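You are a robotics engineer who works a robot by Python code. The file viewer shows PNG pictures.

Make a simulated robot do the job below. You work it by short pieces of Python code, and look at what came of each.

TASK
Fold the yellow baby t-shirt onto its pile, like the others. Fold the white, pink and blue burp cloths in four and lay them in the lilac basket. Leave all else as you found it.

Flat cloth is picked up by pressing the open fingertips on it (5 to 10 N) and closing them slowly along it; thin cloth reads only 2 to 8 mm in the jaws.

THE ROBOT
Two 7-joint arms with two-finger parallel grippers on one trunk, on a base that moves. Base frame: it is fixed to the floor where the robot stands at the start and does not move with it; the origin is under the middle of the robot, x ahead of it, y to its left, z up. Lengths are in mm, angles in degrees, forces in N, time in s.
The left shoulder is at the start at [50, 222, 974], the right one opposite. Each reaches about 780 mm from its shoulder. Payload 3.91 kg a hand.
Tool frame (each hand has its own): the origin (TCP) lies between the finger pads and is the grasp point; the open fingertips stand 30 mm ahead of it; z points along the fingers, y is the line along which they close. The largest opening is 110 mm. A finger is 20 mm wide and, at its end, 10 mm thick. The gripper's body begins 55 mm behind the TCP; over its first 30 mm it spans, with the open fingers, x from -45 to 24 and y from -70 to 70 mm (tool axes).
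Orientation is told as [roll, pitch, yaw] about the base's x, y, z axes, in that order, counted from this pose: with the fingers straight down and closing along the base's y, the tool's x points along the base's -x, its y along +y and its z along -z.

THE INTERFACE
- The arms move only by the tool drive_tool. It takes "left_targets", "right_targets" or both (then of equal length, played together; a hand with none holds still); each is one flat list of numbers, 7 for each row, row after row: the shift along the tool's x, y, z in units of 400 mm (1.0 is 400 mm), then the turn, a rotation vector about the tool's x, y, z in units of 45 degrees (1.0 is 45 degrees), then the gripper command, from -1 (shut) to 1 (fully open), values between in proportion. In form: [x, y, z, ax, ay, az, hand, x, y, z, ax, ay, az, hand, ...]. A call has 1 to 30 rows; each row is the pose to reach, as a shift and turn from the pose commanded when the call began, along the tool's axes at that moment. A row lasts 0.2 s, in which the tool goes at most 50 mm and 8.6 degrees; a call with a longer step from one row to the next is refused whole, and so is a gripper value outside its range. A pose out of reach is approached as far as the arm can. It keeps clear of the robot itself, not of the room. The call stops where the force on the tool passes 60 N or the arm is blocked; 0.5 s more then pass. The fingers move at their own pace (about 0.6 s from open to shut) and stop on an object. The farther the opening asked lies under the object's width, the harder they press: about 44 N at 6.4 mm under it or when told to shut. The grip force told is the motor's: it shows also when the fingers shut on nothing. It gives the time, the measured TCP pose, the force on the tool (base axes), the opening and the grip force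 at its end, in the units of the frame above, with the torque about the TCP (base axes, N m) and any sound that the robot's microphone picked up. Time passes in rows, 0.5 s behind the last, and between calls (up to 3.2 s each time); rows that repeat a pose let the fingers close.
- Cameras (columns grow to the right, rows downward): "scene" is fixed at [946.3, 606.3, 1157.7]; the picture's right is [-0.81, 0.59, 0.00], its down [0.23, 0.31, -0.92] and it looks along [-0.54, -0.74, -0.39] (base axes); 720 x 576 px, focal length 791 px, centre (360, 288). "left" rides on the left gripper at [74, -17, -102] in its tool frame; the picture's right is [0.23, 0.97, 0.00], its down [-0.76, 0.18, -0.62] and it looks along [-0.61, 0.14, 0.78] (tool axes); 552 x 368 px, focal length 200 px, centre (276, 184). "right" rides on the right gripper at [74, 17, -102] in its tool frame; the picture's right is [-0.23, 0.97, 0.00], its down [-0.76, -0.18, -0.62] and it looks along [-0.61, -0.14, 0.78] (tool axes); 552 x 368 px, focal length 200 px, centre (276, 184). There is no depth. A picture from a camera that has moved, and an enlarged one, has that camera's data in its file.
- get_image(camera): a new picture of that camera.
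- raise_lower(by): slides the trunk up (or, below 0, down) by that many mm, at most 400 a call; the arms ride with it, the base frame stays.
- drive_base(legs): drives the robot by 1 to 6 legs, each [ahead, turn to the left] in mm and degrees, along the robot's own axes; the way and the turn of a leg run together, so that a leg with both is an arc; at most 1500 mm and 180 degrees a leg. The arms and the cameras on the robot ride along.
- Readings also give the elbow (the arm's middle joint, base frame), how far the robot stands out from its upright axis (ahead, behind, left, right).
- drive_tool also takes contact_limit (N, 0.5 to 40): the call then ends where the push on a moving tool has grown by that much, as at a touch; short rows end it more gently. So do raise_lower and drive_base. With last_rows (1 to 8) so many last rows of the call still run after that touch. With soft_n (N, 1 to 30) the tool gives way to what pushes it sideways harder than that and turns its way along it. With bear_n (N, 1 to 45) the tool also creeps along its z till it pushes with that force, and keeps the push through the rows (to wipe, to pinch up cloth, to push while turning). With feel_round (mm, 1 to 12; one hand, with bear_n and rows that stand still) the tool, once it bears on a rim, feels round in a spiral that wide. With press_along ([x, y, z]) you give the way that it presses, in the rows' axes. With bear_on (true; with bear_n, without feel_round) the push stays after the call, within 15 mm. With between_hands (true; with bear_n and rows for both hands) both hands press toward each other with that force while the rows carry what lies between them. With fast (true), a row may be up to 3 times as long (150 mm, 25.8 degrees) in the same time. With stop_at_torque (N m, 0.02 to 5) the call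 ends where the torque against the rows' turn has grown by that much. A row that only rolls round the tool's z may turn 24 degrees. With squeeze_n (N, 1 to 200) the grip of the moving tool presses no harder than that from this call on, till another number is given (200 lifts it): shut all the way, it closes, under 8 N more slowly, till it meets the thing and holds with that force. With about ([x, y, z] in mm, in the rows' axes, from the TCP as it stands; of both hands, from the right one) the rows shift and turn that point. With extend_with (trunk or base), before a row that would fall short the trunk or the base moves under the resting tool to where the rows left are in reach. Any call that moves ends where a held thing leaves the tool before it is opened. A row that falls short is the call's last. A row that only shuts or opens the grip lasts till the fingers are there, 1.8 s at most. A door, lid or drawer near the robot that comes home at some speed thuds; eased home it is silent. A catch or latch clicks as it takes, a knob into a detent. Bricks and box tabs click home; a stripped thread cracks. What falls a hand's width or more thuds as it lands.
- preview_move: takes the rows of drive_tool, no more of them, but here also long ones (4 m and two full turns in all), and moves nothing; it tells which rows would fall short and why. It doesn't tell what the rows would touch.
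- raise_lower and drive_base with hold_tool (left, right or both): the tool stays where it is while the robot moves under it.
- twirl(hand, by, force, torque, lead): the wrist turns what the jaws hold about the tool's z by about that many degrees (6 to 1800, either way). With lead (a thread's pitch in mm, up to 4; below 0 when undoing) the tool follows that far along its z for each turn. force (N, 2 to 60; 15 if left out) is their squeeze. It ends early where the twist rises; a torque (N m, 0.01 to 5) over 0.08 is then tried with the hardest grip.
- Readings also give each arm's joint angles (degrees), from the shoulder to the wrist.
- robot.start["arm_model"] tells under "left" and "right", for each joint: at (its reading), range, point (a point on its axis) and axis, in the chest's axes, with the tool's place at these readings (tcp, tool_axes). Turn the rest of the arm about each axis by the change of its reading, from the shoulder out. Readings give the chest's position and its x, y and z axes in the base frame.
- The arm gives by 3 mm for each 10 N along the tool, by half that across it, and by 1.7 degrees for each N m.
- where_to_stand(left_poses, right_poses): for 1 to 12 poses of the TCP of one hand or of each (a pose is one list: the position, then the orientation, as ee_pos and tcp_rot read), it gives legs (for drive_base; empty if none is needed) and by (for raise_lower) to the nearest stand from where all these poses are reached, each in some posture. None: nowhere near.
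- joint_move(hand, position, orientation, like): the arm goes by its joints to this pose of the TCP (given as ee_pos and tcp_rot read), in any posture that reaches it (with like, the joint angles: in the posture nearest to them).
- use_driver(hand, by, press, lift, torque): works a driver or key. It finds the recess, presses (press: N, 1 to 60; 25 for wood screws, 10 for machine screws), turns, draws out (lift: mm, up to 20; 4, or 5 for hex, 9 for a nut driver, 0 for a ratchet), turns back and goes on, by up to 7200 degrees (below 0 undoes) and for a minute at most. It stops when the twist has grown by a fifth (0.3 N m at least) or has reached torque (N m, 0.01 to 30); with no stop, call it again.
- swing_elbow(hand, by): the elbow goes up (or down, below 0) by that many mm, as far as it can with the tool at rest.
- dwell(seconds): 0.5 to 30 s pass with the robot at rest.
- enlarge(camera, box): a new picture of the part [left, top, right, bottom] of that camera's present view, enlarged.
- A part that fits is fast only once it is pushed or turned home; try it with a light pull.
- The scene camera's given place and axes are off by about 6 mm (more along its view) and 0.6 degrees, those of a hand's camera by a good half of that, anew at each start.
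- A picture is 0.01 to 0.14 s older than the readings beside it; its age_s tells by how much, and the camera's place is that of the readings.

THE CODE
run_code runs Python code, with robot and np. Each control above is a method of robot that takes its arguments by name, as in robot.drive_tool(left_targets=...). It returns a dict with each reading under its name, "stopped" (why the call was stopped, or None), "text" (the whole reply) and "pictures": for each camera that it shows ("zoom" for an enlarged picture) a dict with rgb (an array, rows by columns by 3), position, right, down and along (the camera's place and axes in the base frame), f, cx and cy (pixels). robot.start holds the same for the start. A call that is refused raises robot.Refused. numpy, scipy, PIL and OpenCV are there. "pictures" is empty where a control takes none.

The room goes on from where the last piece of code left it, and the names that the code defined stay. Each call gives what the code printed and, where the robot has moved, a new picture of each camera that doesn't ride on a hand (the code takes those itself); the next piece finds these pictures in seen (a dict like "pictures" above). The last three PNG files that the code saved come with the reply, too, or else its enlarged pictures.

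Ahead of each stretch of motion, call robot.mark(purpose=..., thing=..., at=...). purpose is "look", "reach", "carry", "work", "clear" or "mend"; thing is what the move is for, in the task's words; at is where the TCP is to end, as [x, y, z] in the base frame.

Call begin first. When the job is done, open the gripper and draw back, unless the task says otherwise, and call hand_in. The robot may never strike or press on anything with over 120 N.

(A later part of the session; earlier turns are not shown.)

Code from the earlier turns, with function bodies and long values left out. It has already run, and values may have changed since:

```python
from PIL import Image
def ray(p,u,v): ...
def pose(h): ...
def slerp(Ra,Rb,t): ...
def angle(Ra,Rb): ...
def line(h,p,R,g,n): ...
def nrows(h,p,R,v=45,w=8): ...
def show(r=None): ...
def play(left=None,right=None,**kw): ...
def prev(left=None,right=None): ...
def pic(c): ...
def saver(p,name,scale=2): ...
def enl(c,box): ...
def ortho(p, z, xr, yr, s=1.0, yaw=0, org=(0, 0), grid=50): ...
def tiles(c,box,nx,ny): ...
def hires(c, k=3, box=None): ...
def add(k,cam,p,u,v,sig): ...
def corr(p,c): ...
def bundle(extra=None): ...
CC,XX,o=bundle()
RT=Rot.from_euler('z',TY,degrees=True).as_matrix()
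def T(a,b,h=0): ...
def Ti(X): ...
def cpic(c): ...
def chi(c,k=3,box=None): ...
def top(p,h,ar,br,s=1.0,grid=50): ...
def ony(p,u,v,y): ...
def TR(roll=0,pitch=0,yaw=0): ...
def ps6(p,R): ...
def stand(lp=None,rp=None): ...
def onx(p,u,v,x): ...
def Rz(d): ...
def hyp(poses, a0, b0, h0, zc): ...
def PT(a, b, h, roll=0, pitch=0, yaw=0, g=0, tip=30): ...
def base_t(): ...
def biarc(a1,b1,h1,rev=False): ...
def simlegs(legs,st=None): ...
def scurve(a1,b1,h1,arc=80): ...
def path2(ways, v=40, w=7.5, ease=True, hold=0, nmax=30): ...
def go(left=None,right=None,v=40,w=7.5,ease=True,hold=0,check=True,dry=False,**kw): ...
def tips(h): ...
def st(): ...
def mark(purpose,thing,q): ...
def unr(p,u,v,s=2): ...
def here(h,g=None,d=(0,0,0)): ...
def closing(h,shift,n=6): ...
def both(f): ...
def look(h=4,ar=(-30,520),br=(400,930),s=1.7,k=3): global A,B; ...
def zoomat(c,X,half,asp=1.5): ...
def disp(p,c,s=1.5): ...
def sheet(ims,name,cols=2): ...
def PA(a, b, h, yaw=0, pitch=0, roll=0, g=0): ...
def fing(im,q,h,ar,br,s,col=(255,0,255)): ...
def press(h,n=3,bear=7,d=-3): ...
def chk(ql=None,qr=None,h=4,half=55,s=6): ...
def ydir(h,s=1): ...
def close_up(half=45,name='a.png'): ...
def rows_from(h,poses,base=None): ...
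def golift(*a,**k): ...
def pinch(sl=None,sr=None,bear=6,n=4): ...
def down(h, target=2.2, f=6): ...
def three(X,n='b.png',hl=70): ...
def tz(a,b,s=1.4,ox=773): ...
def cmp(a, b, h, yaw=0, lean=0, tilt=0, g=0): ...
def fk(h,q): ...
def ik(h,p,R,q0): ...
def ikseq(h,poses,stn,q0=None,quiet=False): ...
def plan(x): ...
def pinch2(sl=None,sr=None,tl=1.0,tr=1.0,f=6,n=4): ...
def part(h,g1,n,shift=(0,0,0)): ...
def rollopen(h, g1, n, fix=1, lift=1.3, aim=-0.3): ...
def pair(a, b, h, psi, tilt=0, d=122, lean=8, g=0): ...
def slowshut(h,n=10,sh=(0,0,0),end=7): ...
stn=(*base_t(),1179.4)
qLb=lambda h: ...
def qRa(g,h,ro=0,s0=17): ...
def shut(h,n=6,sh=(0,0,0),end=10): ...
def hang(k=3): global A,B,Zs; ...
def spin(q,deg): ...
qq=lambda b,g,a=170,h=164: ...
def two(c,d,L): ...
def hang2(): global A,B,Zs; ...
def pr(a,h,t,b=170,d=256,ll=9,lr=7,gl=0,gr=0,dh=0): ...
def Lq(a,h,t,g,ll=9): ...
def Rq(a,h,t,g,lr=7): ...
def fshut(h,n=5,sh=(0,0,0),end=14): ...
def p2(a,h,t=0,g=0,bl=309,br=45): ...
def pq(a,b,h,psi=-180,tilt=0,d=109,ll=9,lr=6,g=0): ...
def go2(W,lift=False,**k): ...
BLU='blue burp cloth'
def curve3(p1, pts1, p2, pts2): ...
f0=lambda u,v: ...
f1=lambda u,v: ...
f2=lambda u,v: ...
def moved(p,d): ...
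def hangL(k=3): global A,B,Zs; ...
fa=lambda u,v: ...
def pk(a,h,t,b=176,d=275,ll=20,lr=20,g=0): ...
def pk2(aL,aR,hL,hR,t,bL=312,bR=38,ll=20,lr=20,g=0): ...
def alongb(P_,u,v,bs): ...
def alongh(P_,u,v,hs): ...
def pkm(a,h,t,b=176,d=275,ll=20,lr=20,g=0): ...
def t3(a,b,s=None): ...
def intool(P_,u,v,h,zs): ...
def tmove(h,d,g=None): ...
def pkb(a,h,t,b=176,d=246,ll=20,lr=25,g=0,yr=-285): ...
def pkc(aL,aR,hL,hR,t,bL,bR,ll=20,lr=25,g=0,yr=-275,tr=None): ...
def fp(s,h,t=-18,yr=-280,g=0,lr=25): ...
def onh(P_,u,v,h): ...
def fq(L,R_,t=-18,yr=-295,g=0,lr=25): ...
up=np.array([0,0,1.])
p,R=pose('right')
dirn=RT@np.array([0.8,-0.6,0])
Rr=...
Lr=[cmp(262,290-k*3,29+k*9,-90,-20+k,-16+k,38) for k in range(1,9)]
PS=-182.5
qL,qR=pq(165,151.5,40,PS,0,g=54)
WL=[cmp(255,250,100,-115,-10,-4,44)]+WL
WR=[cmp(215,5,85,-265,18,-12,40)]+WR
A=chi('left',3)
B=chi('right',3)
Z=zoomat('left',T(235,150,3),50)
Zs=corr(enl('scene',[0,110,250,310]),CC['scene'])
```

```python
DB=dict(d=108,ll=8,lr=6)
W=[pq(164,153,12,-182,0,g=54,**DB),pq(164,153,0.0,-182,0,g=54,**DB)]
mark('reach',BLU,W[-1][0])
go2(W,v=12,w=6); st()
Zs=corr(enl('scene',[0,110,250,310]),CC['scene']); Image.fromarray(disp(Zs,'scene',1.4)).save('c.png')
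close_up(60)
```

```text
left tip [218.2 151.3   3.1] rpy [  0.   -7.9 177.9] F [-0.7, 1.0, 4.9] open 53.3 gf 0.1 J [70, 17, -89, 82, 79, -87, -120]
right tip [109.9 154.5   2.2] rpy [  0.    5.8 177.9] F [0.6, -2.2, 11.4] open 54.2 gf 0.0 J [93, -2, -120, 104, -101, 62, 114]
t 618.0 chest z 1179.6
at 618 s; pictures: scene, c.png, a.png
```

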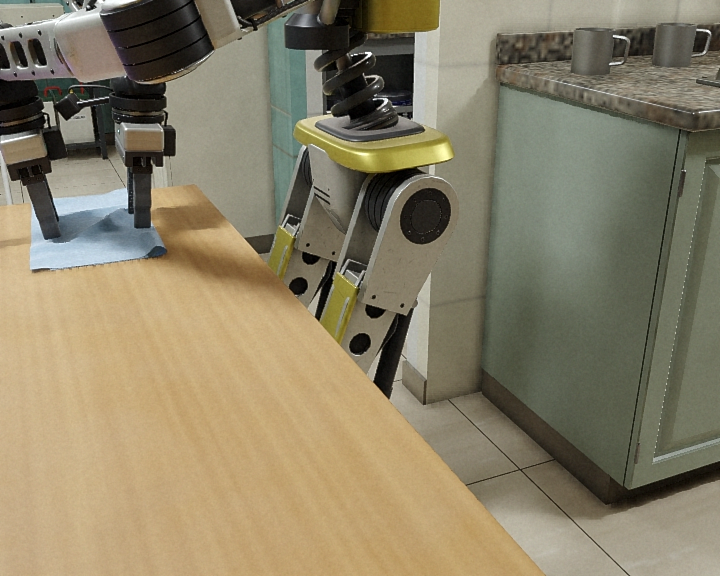

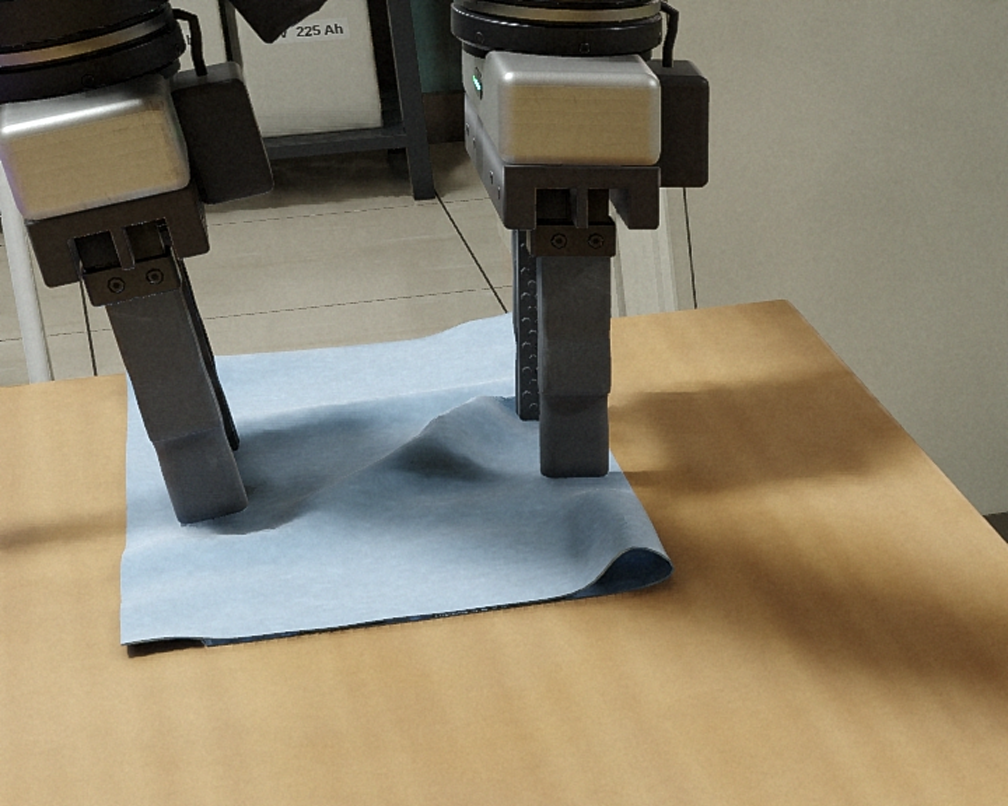

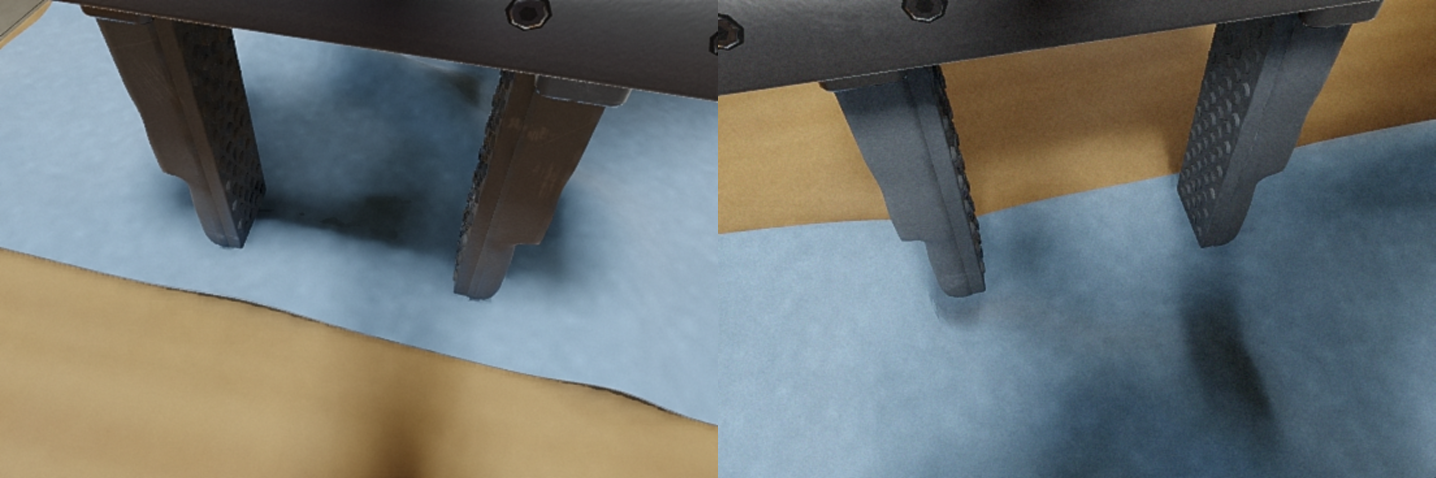

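```python
A=chi('left',4); B=chi('right',3)
sheet([top(A,3,(190,270),(60,320),4.5,10)],'a.png',cols=1)
print(onh(Zs,205/1.4,646/1.4,1),alongb(Zs,205/1.4,646/1.4,(290,)),alongb(Zs,121/1.4,644/1.4,(290,)))
Z=zoomat('left',T(238,150,3),35); Image.fromarray(np.clip(disp(Z,'left',1.8).astype(float)*1.1,0,255).astype(np.uint8)).save('b.png')
```

```text
[231.4 286.3   1. ] [array([231., 290.,   2.])] [array([253., 290.,   6.])]
at 618 s; pictures: a.png, b.png
```

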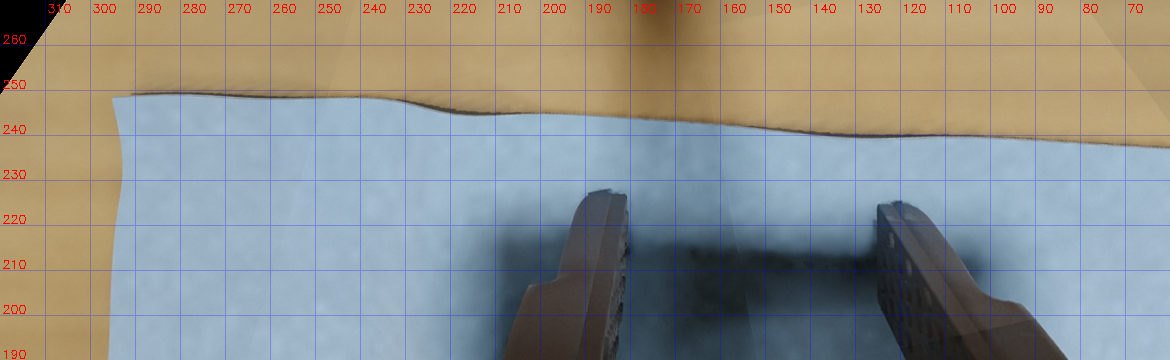

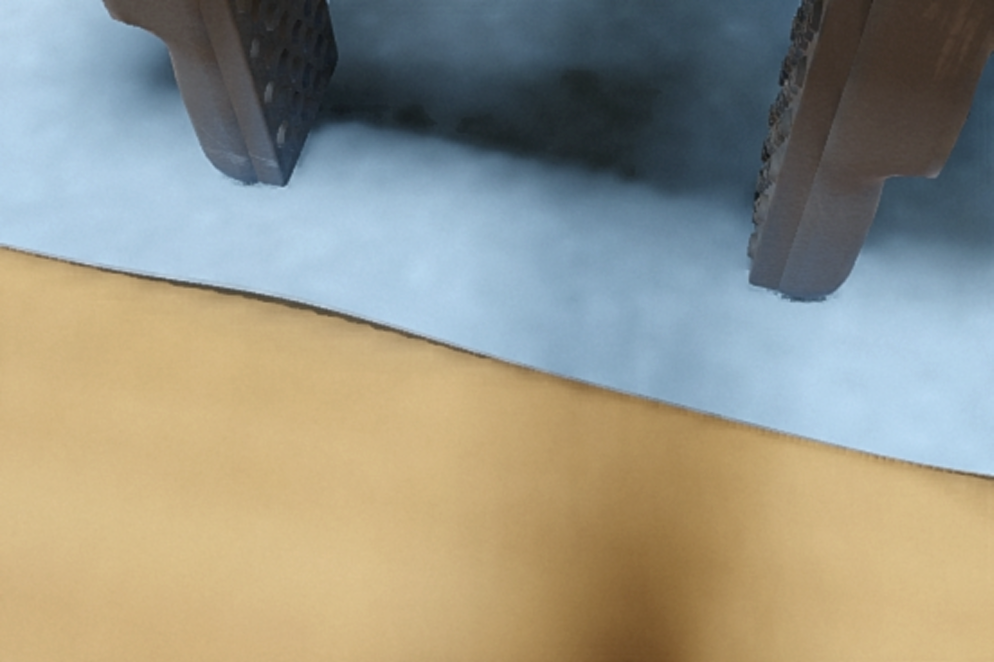

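```python
mark('reach',BLU,cmp(207,152,0.3,-182,-13,0,54))
golift(left=[cmp(216,151.5,7,-182,-10,0,54),cmp(209,152,8,-182,-12.5,0,54),cmp(207,152,5,-182,-13,0,54),cmp(207,152,0.8,-182,-13,0,54)],v=6,w=3); st()
Zs=corr(enl('scene',[0,20,300,260]),CC['scene']); Image.fromarray(disp(Zs,'scene',1.4)).save('c.png')
A=chi('left',3); B=chi('right',3); A0,B0=A,B
sheet([top(A,3,(70,290),(-20,330),1.95),top(B,3,(70,290),(-20,330),1.95)],'a.png')
```

```text
left tip [207.2 151.6   3.9] rpy [-1.000e-01 -1.310e+01  1.779e+02] F [-0.1, 2.5, 5.7] open 53.3 gf 0.1 J [71, 16, -89, 80, 84, -89, -121]
right tip [109.9 154.6   2.2] rpy [-1.000e-01  5.700e+00  1.779e+02] F [0.8, -2.4, 10.1] open 54.2 gf 0.1 J [93, -2, -120, 104, -100, 62, 114]
t 619.0 chest z 1179.6
at 619 s; pictures: scene, c.png, a.png
```

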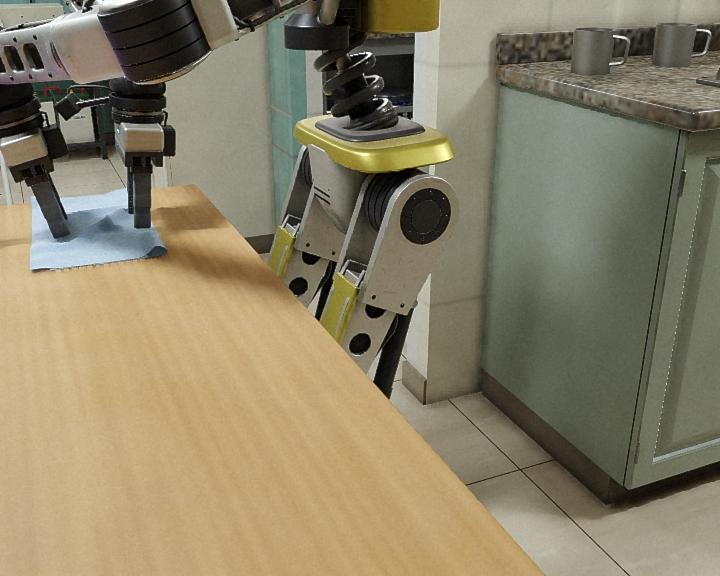

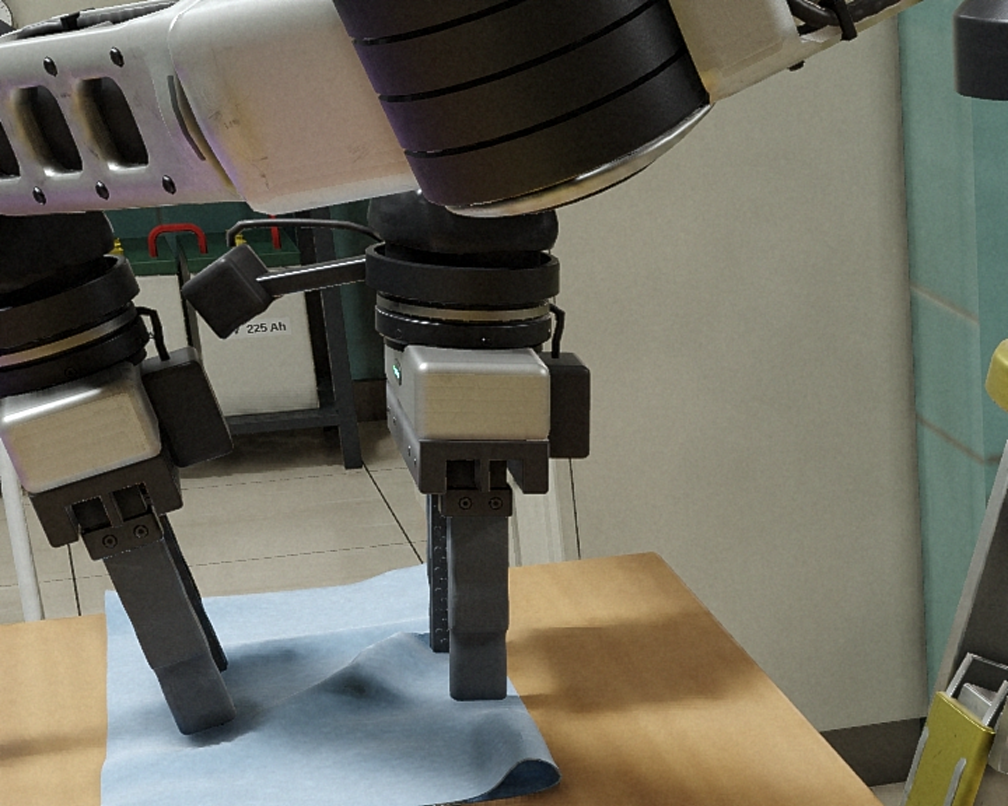

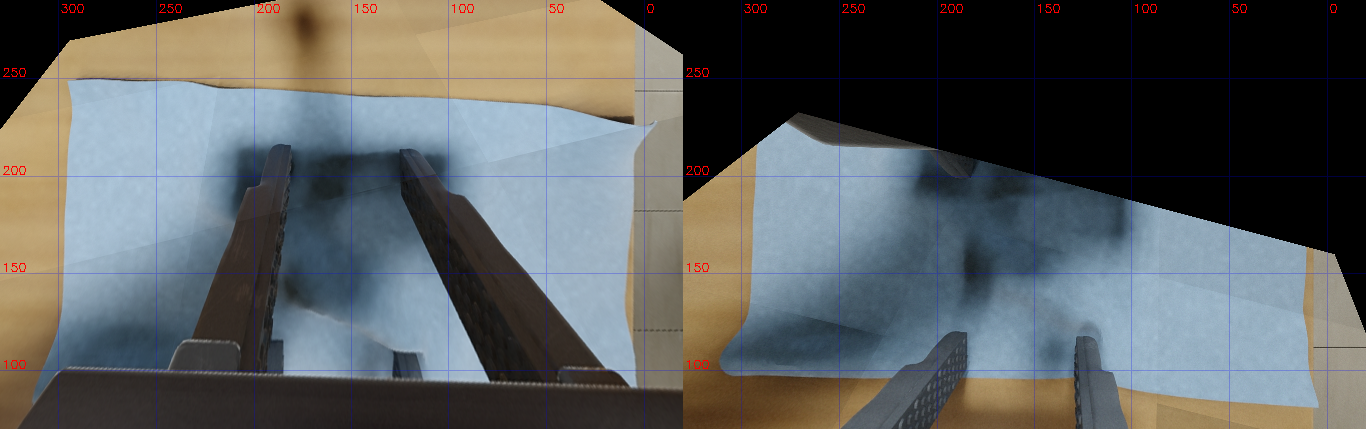

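```python
mark('work',BLU,here('left'))
play(left=fshut('left',5,(0,0,-0.8),22),right=fshut('right',5,(0,0,0),22)); st()
Zs=corr(enl('scene',[0,110,250,310]),CC['scene']); Image.fromarray(disp(Zs,'scene',1.4)).save('c.png')
A=chi('left',3); B=chi('right',3)
sheet([top(A,3,(70,290),(-20,330),1.95),top(B,3,(70,290),(-20,330),1.95)],'b.png')
close_up(50)
```

```text
left tip [206.7 150.3   3.9] rpy [ 1.00e-01 -1.34e+01  1.78e+02] F [-0.9, 0.1, 6.0] open 9.9 gf 42.7 J [71, 16, -89, 79, 84, -89, -121]
right tip [110.  155.    2.3] rpy [-1.000e-01  6.000e+00  1.782e+02] F [2.0, -1.2, 7.6] open 2.8 gf 6.9 J [93, -2, -120, 104, -101, 62, 114]
t 626.3 chest z 1179.4
at 626 s; pictures: scene, c.png, b.png, a.png
```

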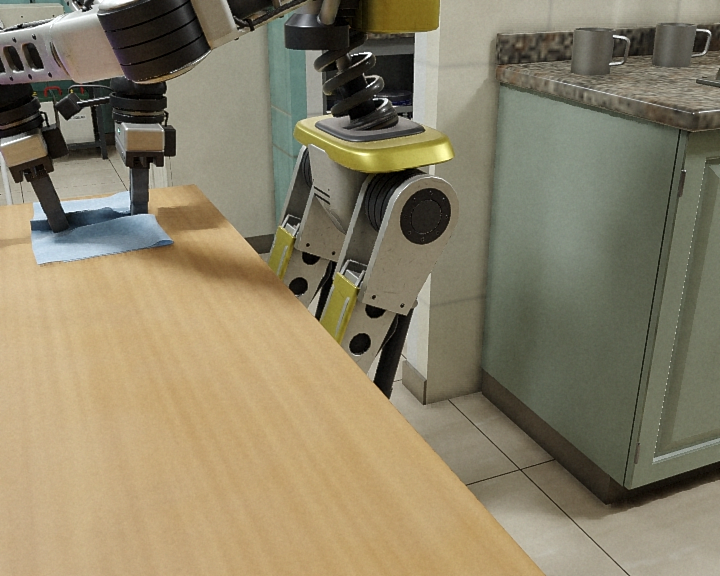

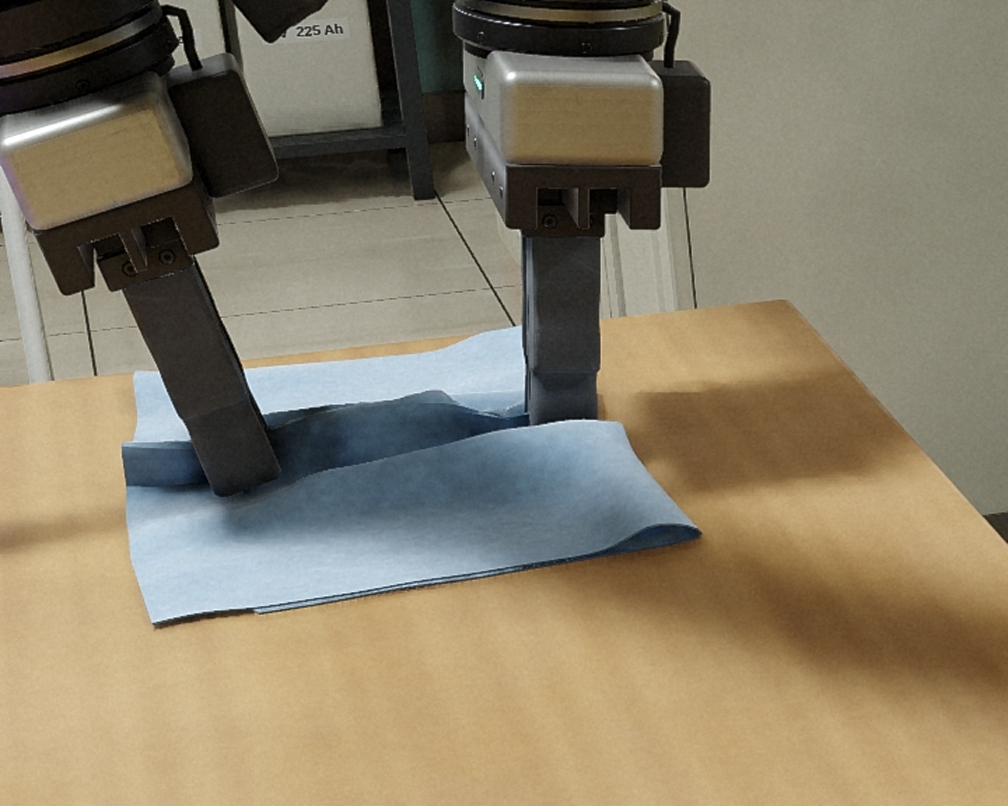

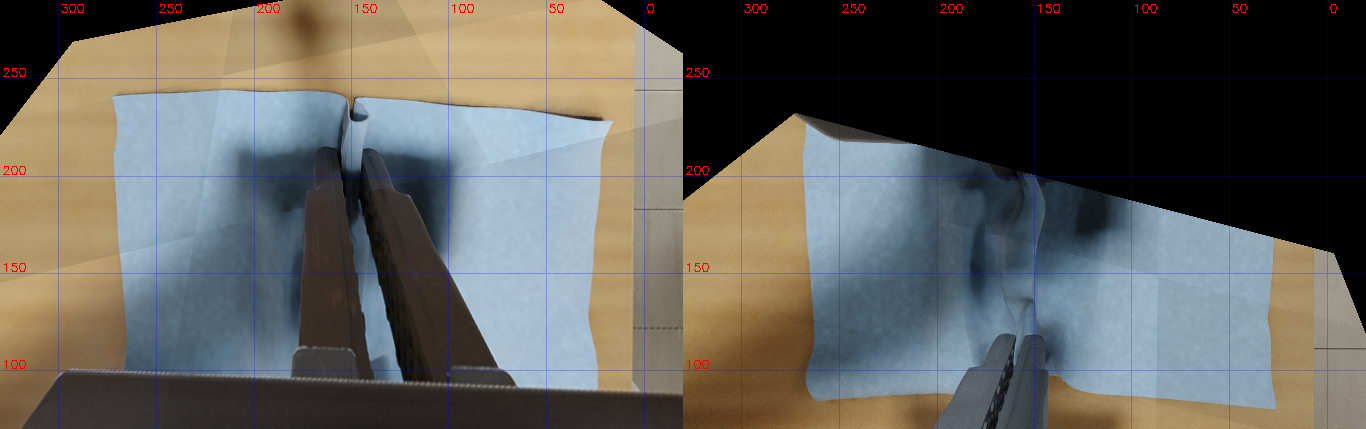

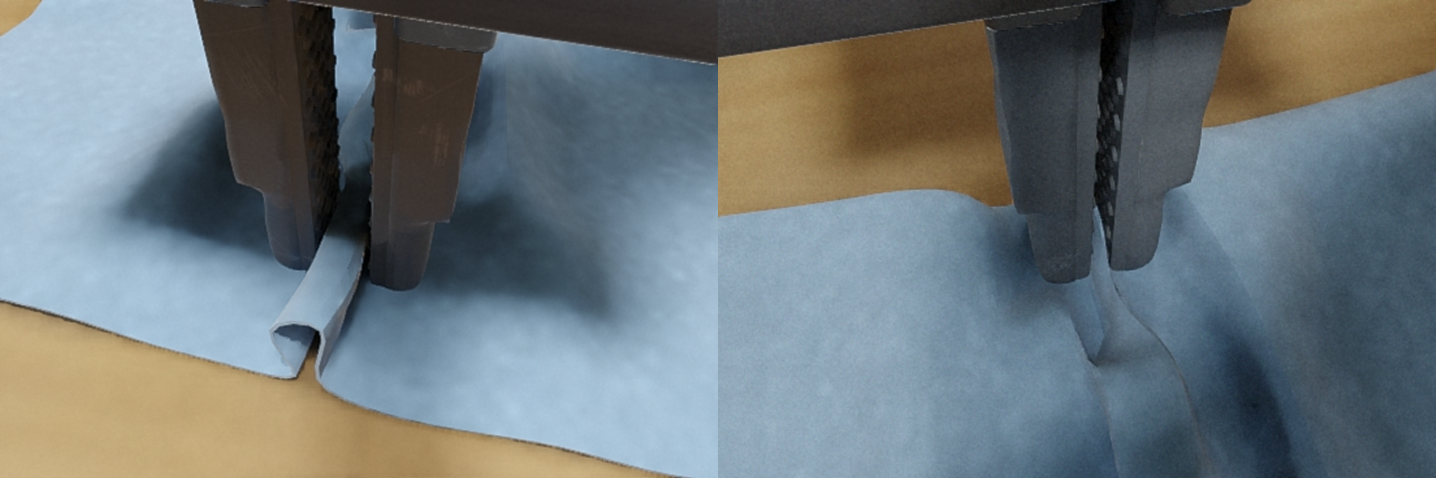

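```python
play(right=[here('right',14,(0,0,0)),here('right',0,(0,0,0)),here('right',0,(0,0,0))]); st()
close_up(50)
```

```text
left tip [206.8 150.4   3.9] rpy [ 1.00e-01 -1.34e+01  1.78e+02] F [-1.2, 0.2, 6.2] open 9.6 gf 42.6 J [71, 16, -89, 79, 84, -89, -121]
right tip [110.5 154.8   3.1] rpy [1.000e-01 6.200e+00 1.782e+02] F [0.6, -1.0, 2.2] open 1.9 gf 44.4 J [93, -2, -120, 104, -101, 63, 114]
t 628.6 chest z 1179.4
at 629 s; pictures: scene, a.png
```

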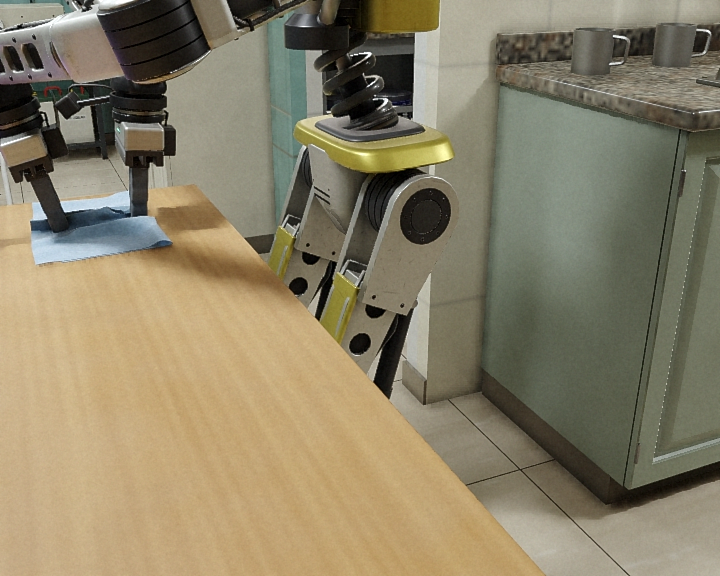

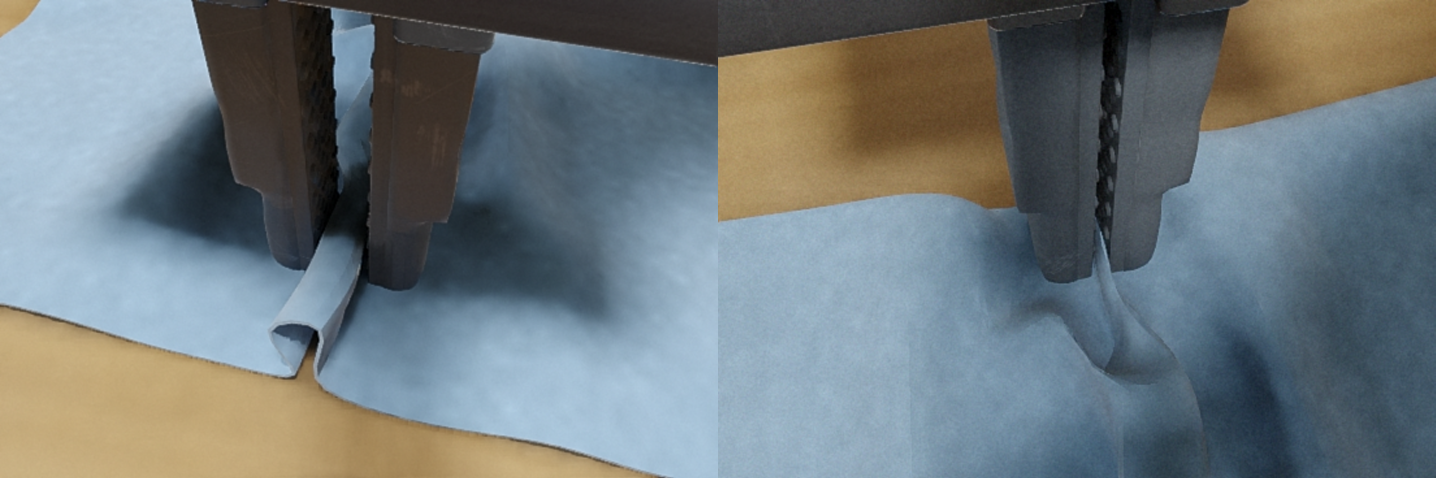

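```python
golift(left=[here('left',0,(1,0,3)),here('left',0,(4,0,5))],right=[here('right',0,(0,0,5)),here('right',0,(-1,0,12))],v=4,w=3); st()
Zs=corr(enl('scene',[0,130,200,290]),CC['scene']); Image.fromarray(disp(Zs,'scene',1.4)).save('c.png')
close_up(50)
```

```text
left tip [210.8 151.4   7.1] rpy [  0.  -13.4 178.1] F [-1.3, 0.4, -1.9] open 9.6 gf 42.2 J [71, 16, -89, 78, 84, -90, -122]
right tip [108.9 154.4  11.5] rpy [-1.000e-01  5.700e+00  1.782e+02] F [0.4, 1.1, -0.2] open 1.9 gf 44.8 J [94, -2, -119, 105, -100, 63, 114]
t 629.9 chest z 1179.4
at 630 s; pictures: scene, c.png, a.png
```

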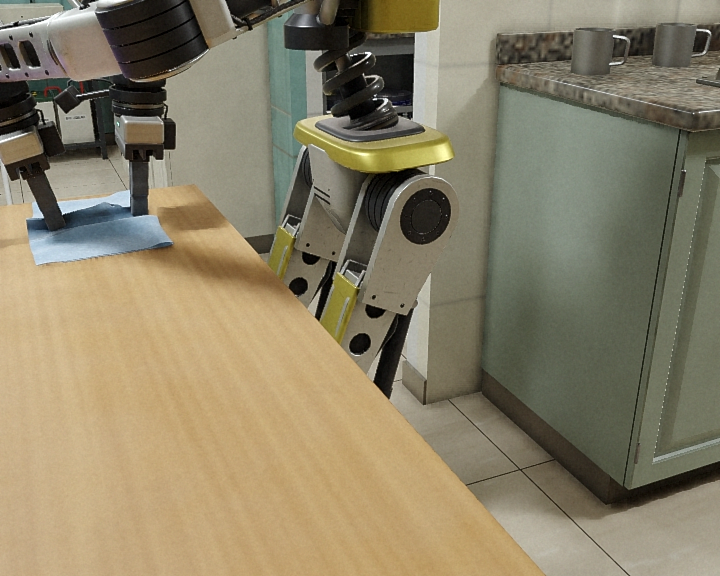

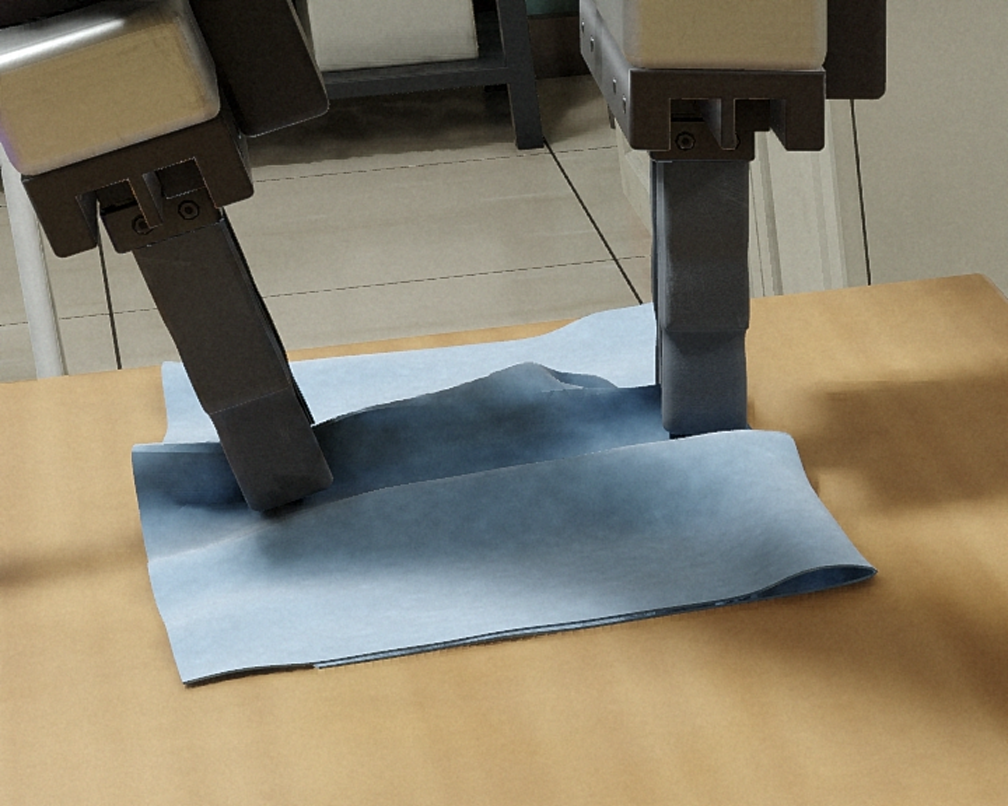

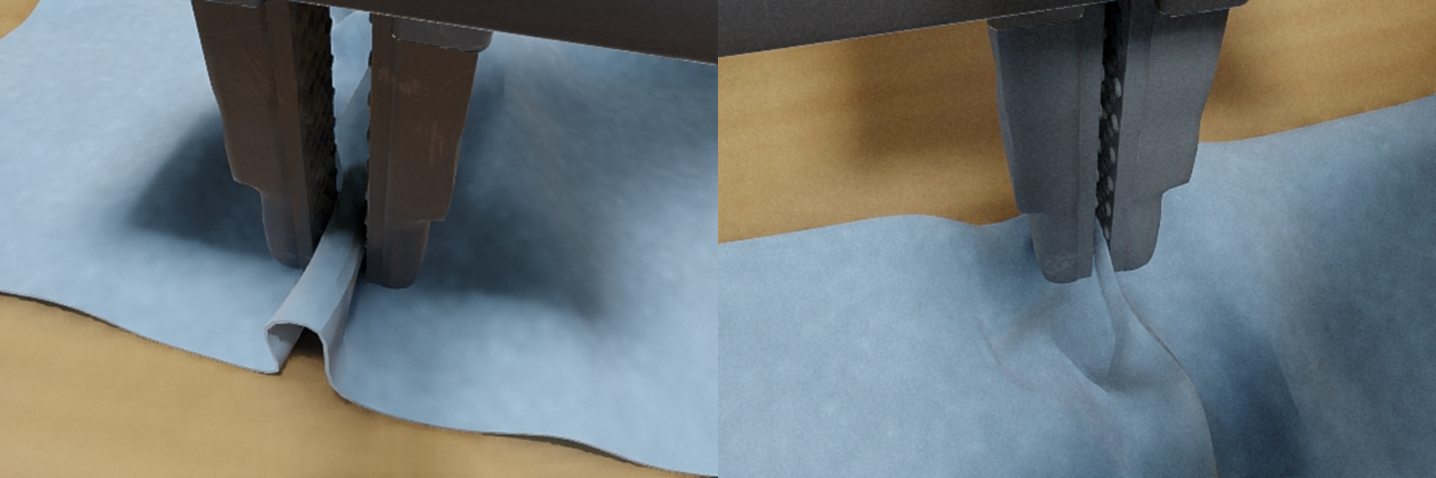

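```python
L=[here('left',0,(1,4,1)),here('left',0,(2,8,1.5)),here('left',18,(2,8,1.5)),here('left',0,(2,8,1.5)),here('left',0,(2,8,1.5))]
Rr=[here('right',0,(0,2,1)),here('right',0,(0,4,2))]+[here('right',0,(0,4,2))]*3
play(left=L,right=Rr); st()
Zs=corr(enl('scene',[0,130,200,290]),CC['scene']); Image.fromarray(disp(Zs,'scene',1.4)).save('c.png')
close_up(50)
```

```text
left tip [213.2 159.7   8.7] rpy [  0.  -13.4 178.1] F [-0.7, -0.5, -2.1] open 9.6 gf 44.1 J [71, 17, -89, 79, 84, -90, -123]
right tip [109.1 158.1  12.9] rpy [-1.000e-01  5.700e+00  1.782e+02] F [0.0, 1.5, 0.0] open 1.9 gf 44.1 J [94, -2, -118, 104, -99, 64, 114]
t 631.1 chest z 1179.4
at 631 s; pictures: scene, c.png, a.png
```

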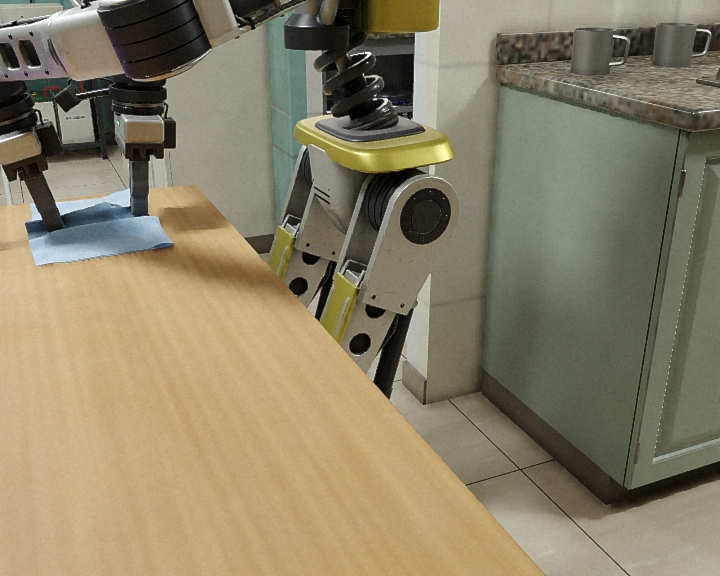

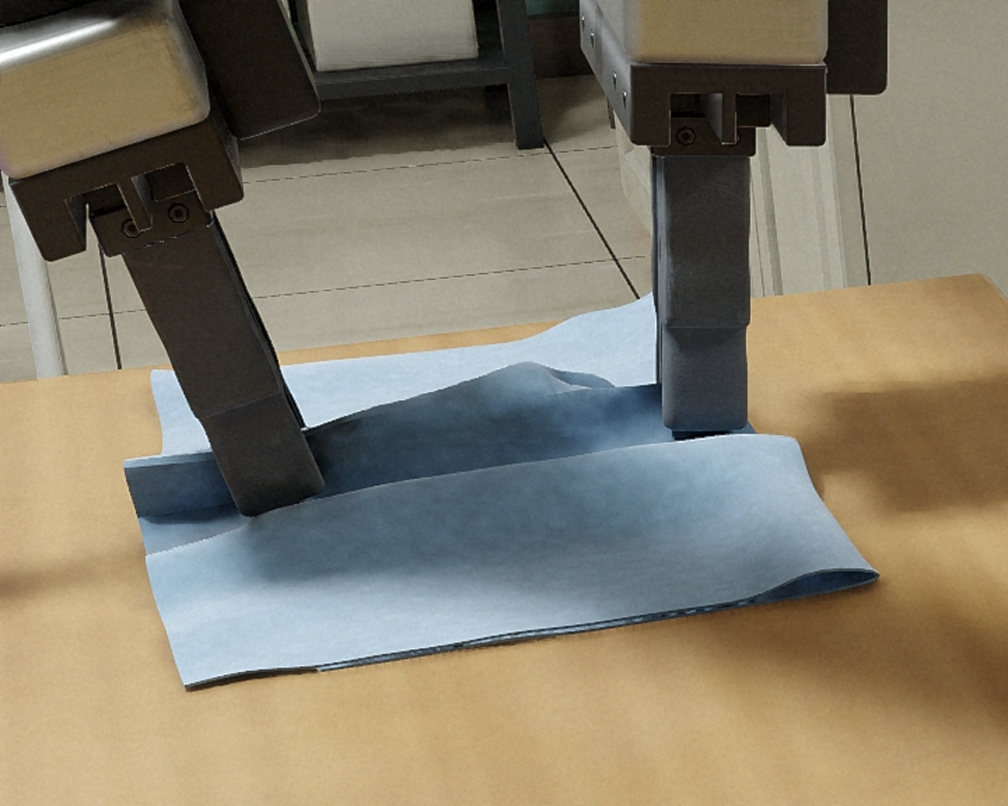

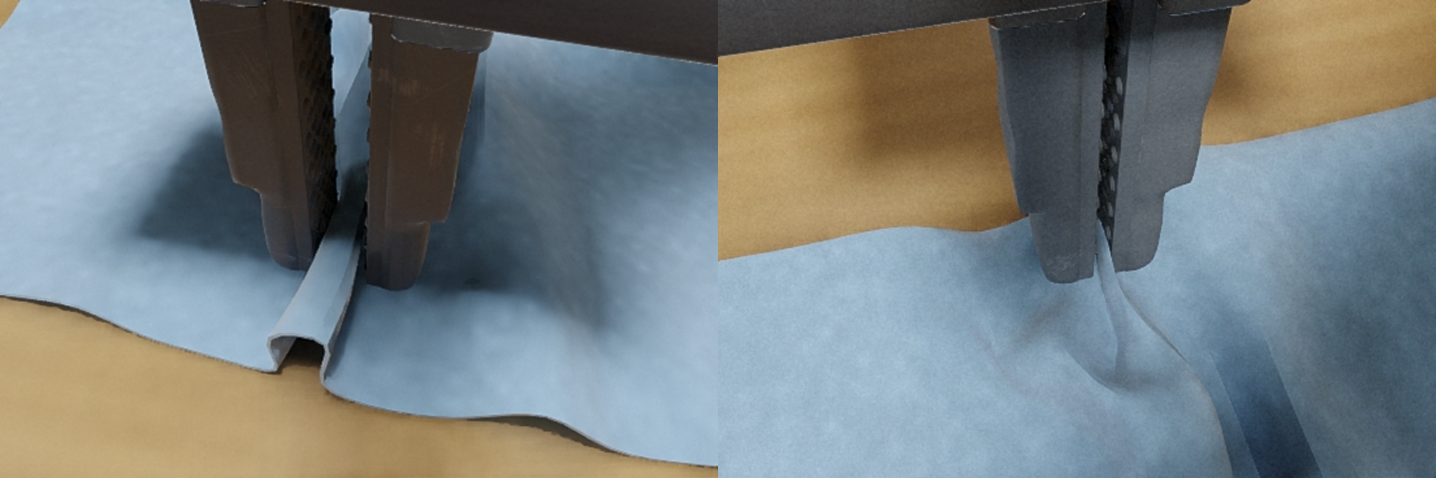

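```python
mark('mend',BLU,cmp(211,164.7,0.8,-182,-13,0,40))
play(left=[here('left',24,(0,0,0)),here('left',40,(-1,2.5,0)),cmp(211,164.7,7,-182,-13,0,40),cmp(211,164.7,4,-182,-13,0,40),cmp(211,164.7,0.3,-182,-13,0,40)],right=[here('right',0,(0,0,-k)) for k in(0,1,2,3,4)]); st()
Zs=corr(enl('scene',[0,130,200,290]),CC['scene']); Image.fromarray(disp(Zs,'scene',1.4)).save('c.png')
close_up(50)
```

```text
left tip [210.7 164.8   3.8] rpy [  0.2 -12.9 178. ] F [-1.6, 1.5, 8.0] open 39.7 gf 0.2 J [70, 18, -89, 80, 84, -89, -122]
right tip [108.4 158.1   9.1] rpy [-1.000e-01  5.800e+00  1.782e+02] F [1.8, 0.4, 1.9] open 1.9 gf 43.9 J [94, -2, -119, 104, -100, 63, 114]
t 632.8 chest z 1179.6
at 633 s; pictures: scene, c.png, a.png
```

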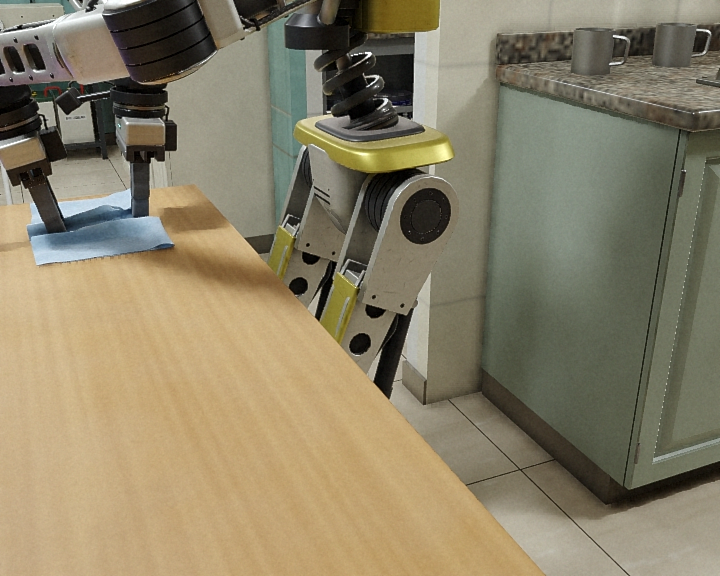

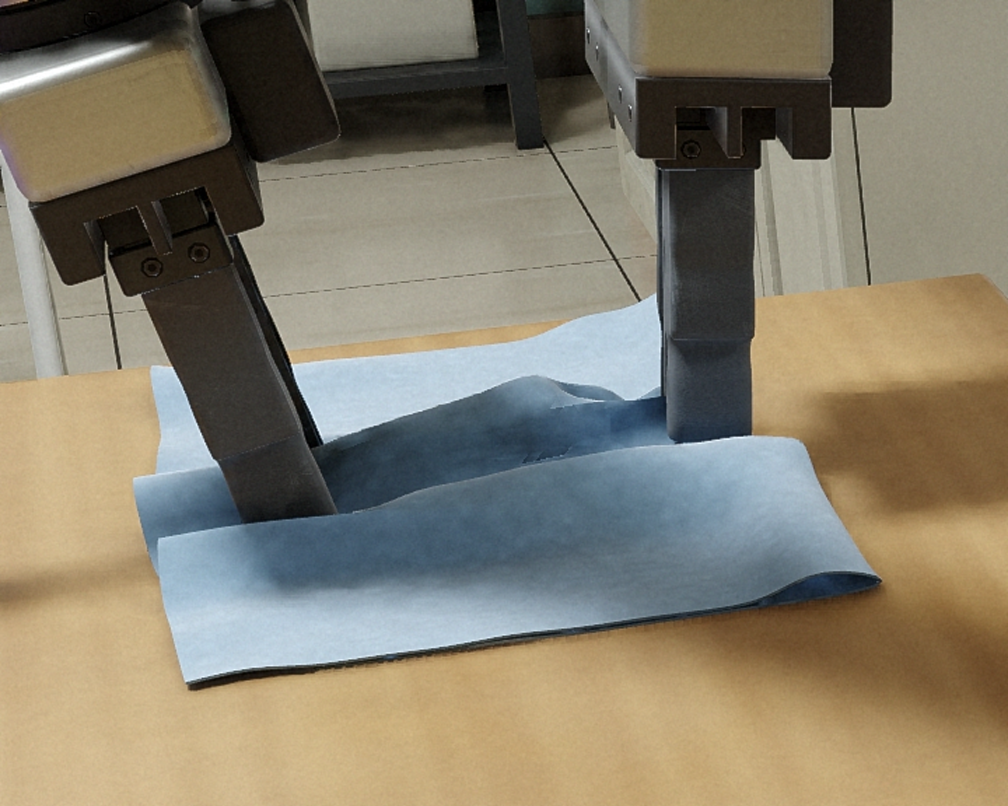

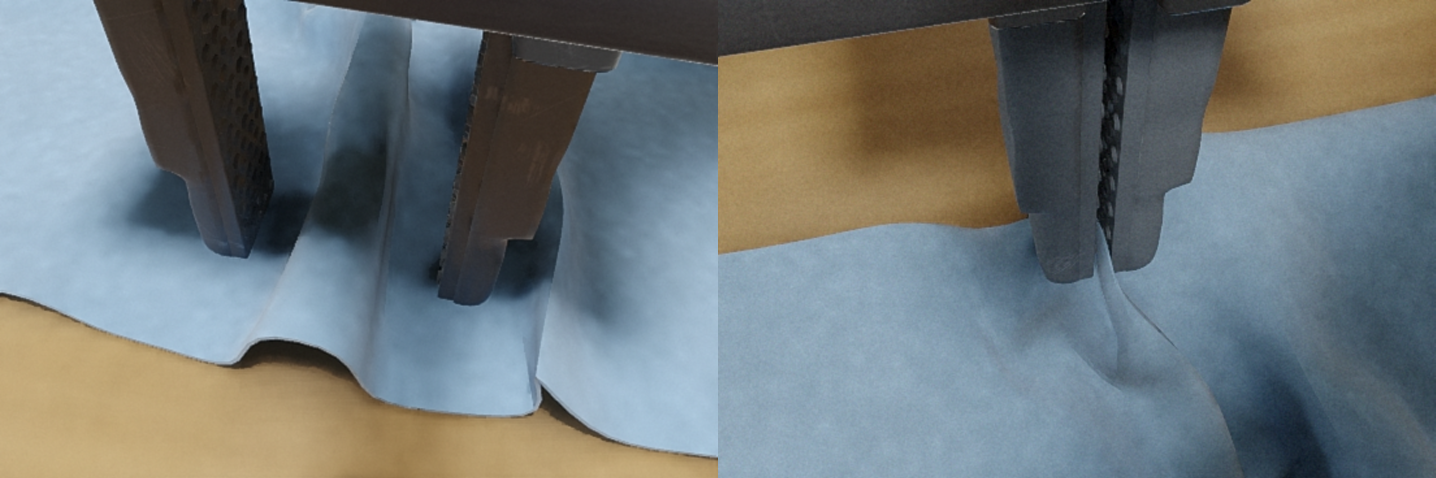

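```python
A=chi('left',4); Image.fromarray(top(A,2,(190,270),(10,300),4.4,10)).save('a.png')
Z=zoomat('left',T(240,172,5),32); ZE=Z; Image.fromarray(disp(Z,'left',2.2)).save('b.png')
```

```text
at 633 s; pictures: a.png, b.png
```

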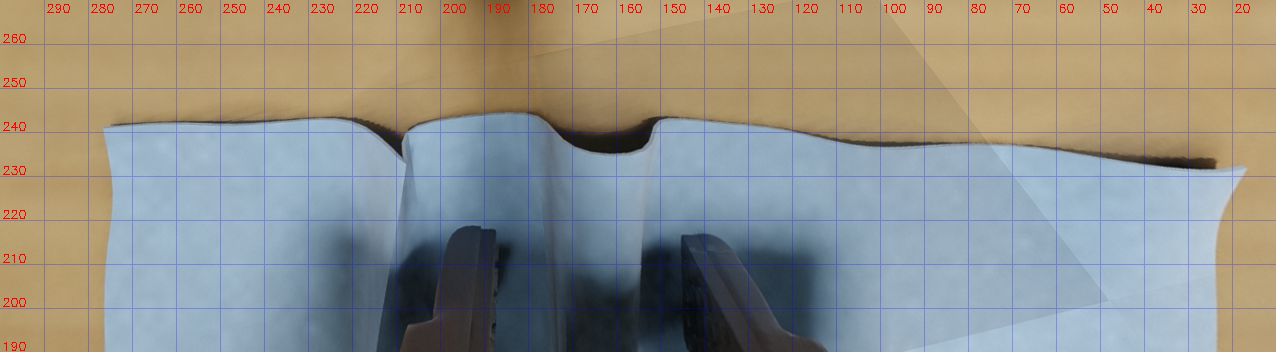

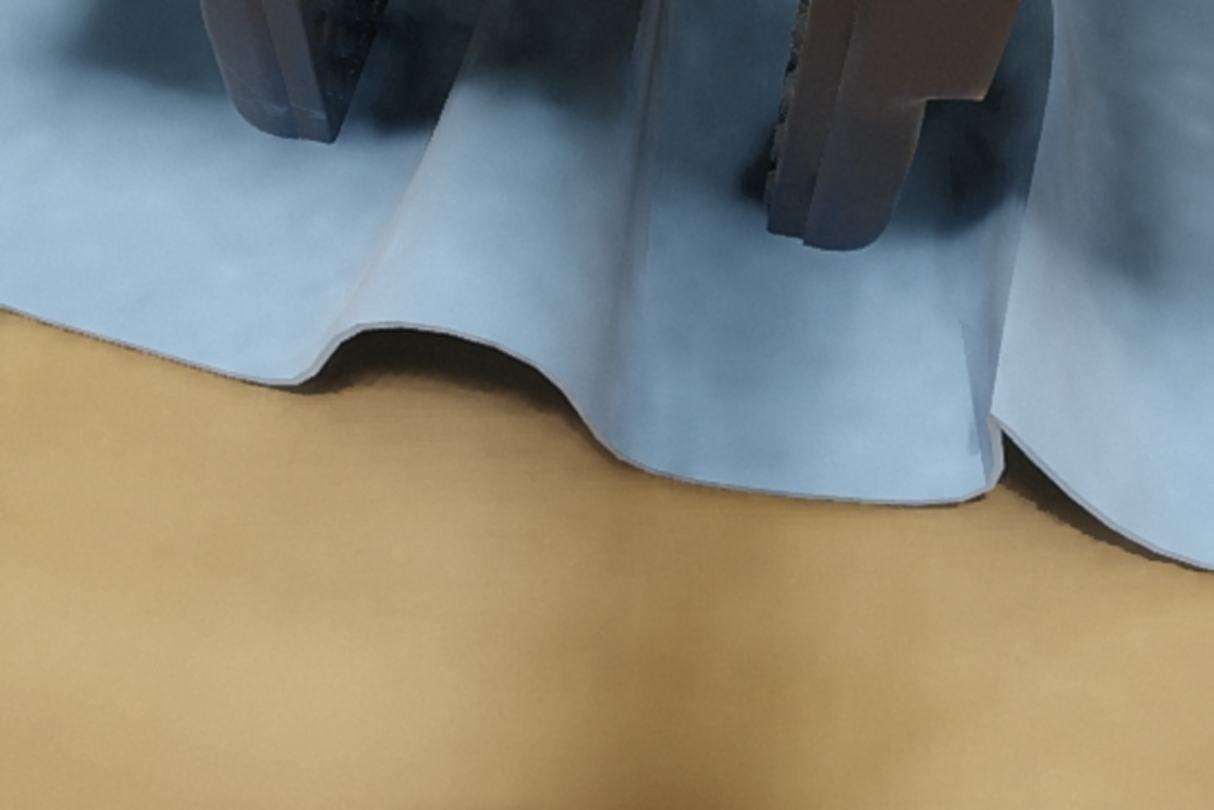

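```python
pts=[(0,305),(100,338),(200,367),(270,383),(300,380),(322,355),(350,330),(390,324),(440,328),(490,343),(545,372),(580,412),(615,455),(660,474),(760,490),(860,500),(950,502),(990,485),(997,450),(993,416),(1030,455),(1090,512),(1150,548),(1213,568)]
def alonga(P_,u,v,a):
    o,d=ray(P_,u,v); t=Ti(o); dd=RT.T@d; return t+(a-t[0])/dd[0]*dd
Pp=np.array([alonga(ZE,*unr(ZE,u,v,2.2),243.5) for u,v in pts]); s=np.r_[0,np.cumsum(np.linalg.norm(np.diff(Pp,axis=0),axis=1))]
s0=Pp[0,1]-22.5+1
for q,ss in zip(Pp,s): print(q[1:].round(1),round(ss+s0,1))
print('total',s[-1]+s0+276.5-Pp[-1,1])
```

```text
[125.1   6.3] 103.6
[133.6   4.4] 112.3
[142.2   3. ] 121.1
[148.3   2.7] 127.1
[151.   4.] 130.1
[153.1   8.1] 134.8
[155.6  12.3] 139.6
[158.9  14.1] 143.4
[163.   14.8] 147.5
[166.9  14.1] 151.5
[171.3  11.6] 156.5
[174.3   7.2] 161.9
[177.5   2.1] 167.9
[181.3   0.6] 172.0
[189.4   1.1] 180.2
[197.2   2.5] 188.1
[203.9   4.7] 195.1
[206.3   8.1] 199.3
[205.9  12.8] 204.0
[204.7  16.9] 208.3
[208.3  12.9] 213.6
[214.1   7. ] 221.8
[219.5   3.8] 228.1
[224.5   2.7] 233.3
total 285.2490077007775
at 633 s; pictures: none, as the robot has not moved
```

```python
golift(left=[cmp(211,164.7,5.3,-182,-13,0,40),cmp(211,162.2,5.3,-182,-13,0,40),cmp(211,162.2,0.6,-182,-13,0,40)],v=4,w=3); st()
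mark('work',BLU,here('left'))
play(left=fshut('left',3,(0,0,-0.6),20)); st()
Zs=corr(enl('scene',[0,130,200,290]),CC['scene']); Image.fromarray(disp(Zs,'scene',1.4)).save('c.png')
close_up(50)
```

```text
left tip [211.4 162.3   3.8] rpy [ -0.2 -12.5 178.1] F [-0.8, 1.1, 8.3] open 39.4 gf 0.1 J [71, 18, -89, 80, 83, -89, -122]
right tip [108.6 158.2   9.5] rpy [-1.000e-01  5.800e+00  1.782e+02] F [2.0, 0.6, 2.2] open 1.9 gf 44.1 J [94, -2, -119, 104, -100, 63, 114]
t 633.6 chest z 1179.5
left tip [211.6 160.3   4.5] rpy [  0.4 -12.5 177.5] F [-0.5, -2.1, 10.9] open 5.9 gf 34.6 J [70, 18, -89, 80, 83, -89, -123]
right tip [108.6 157.9   9.3] rpy [-1.000e-01  5.800e+00  1.782e+02] F [2.2, 0.5, 2.1] open 1.9 gf 43.7 J [94, -2, -119, 104, -100, 63, 114]
t 635.8 chest z 1179.4
at 636 s; pictures: scene, c.png, a.png
```

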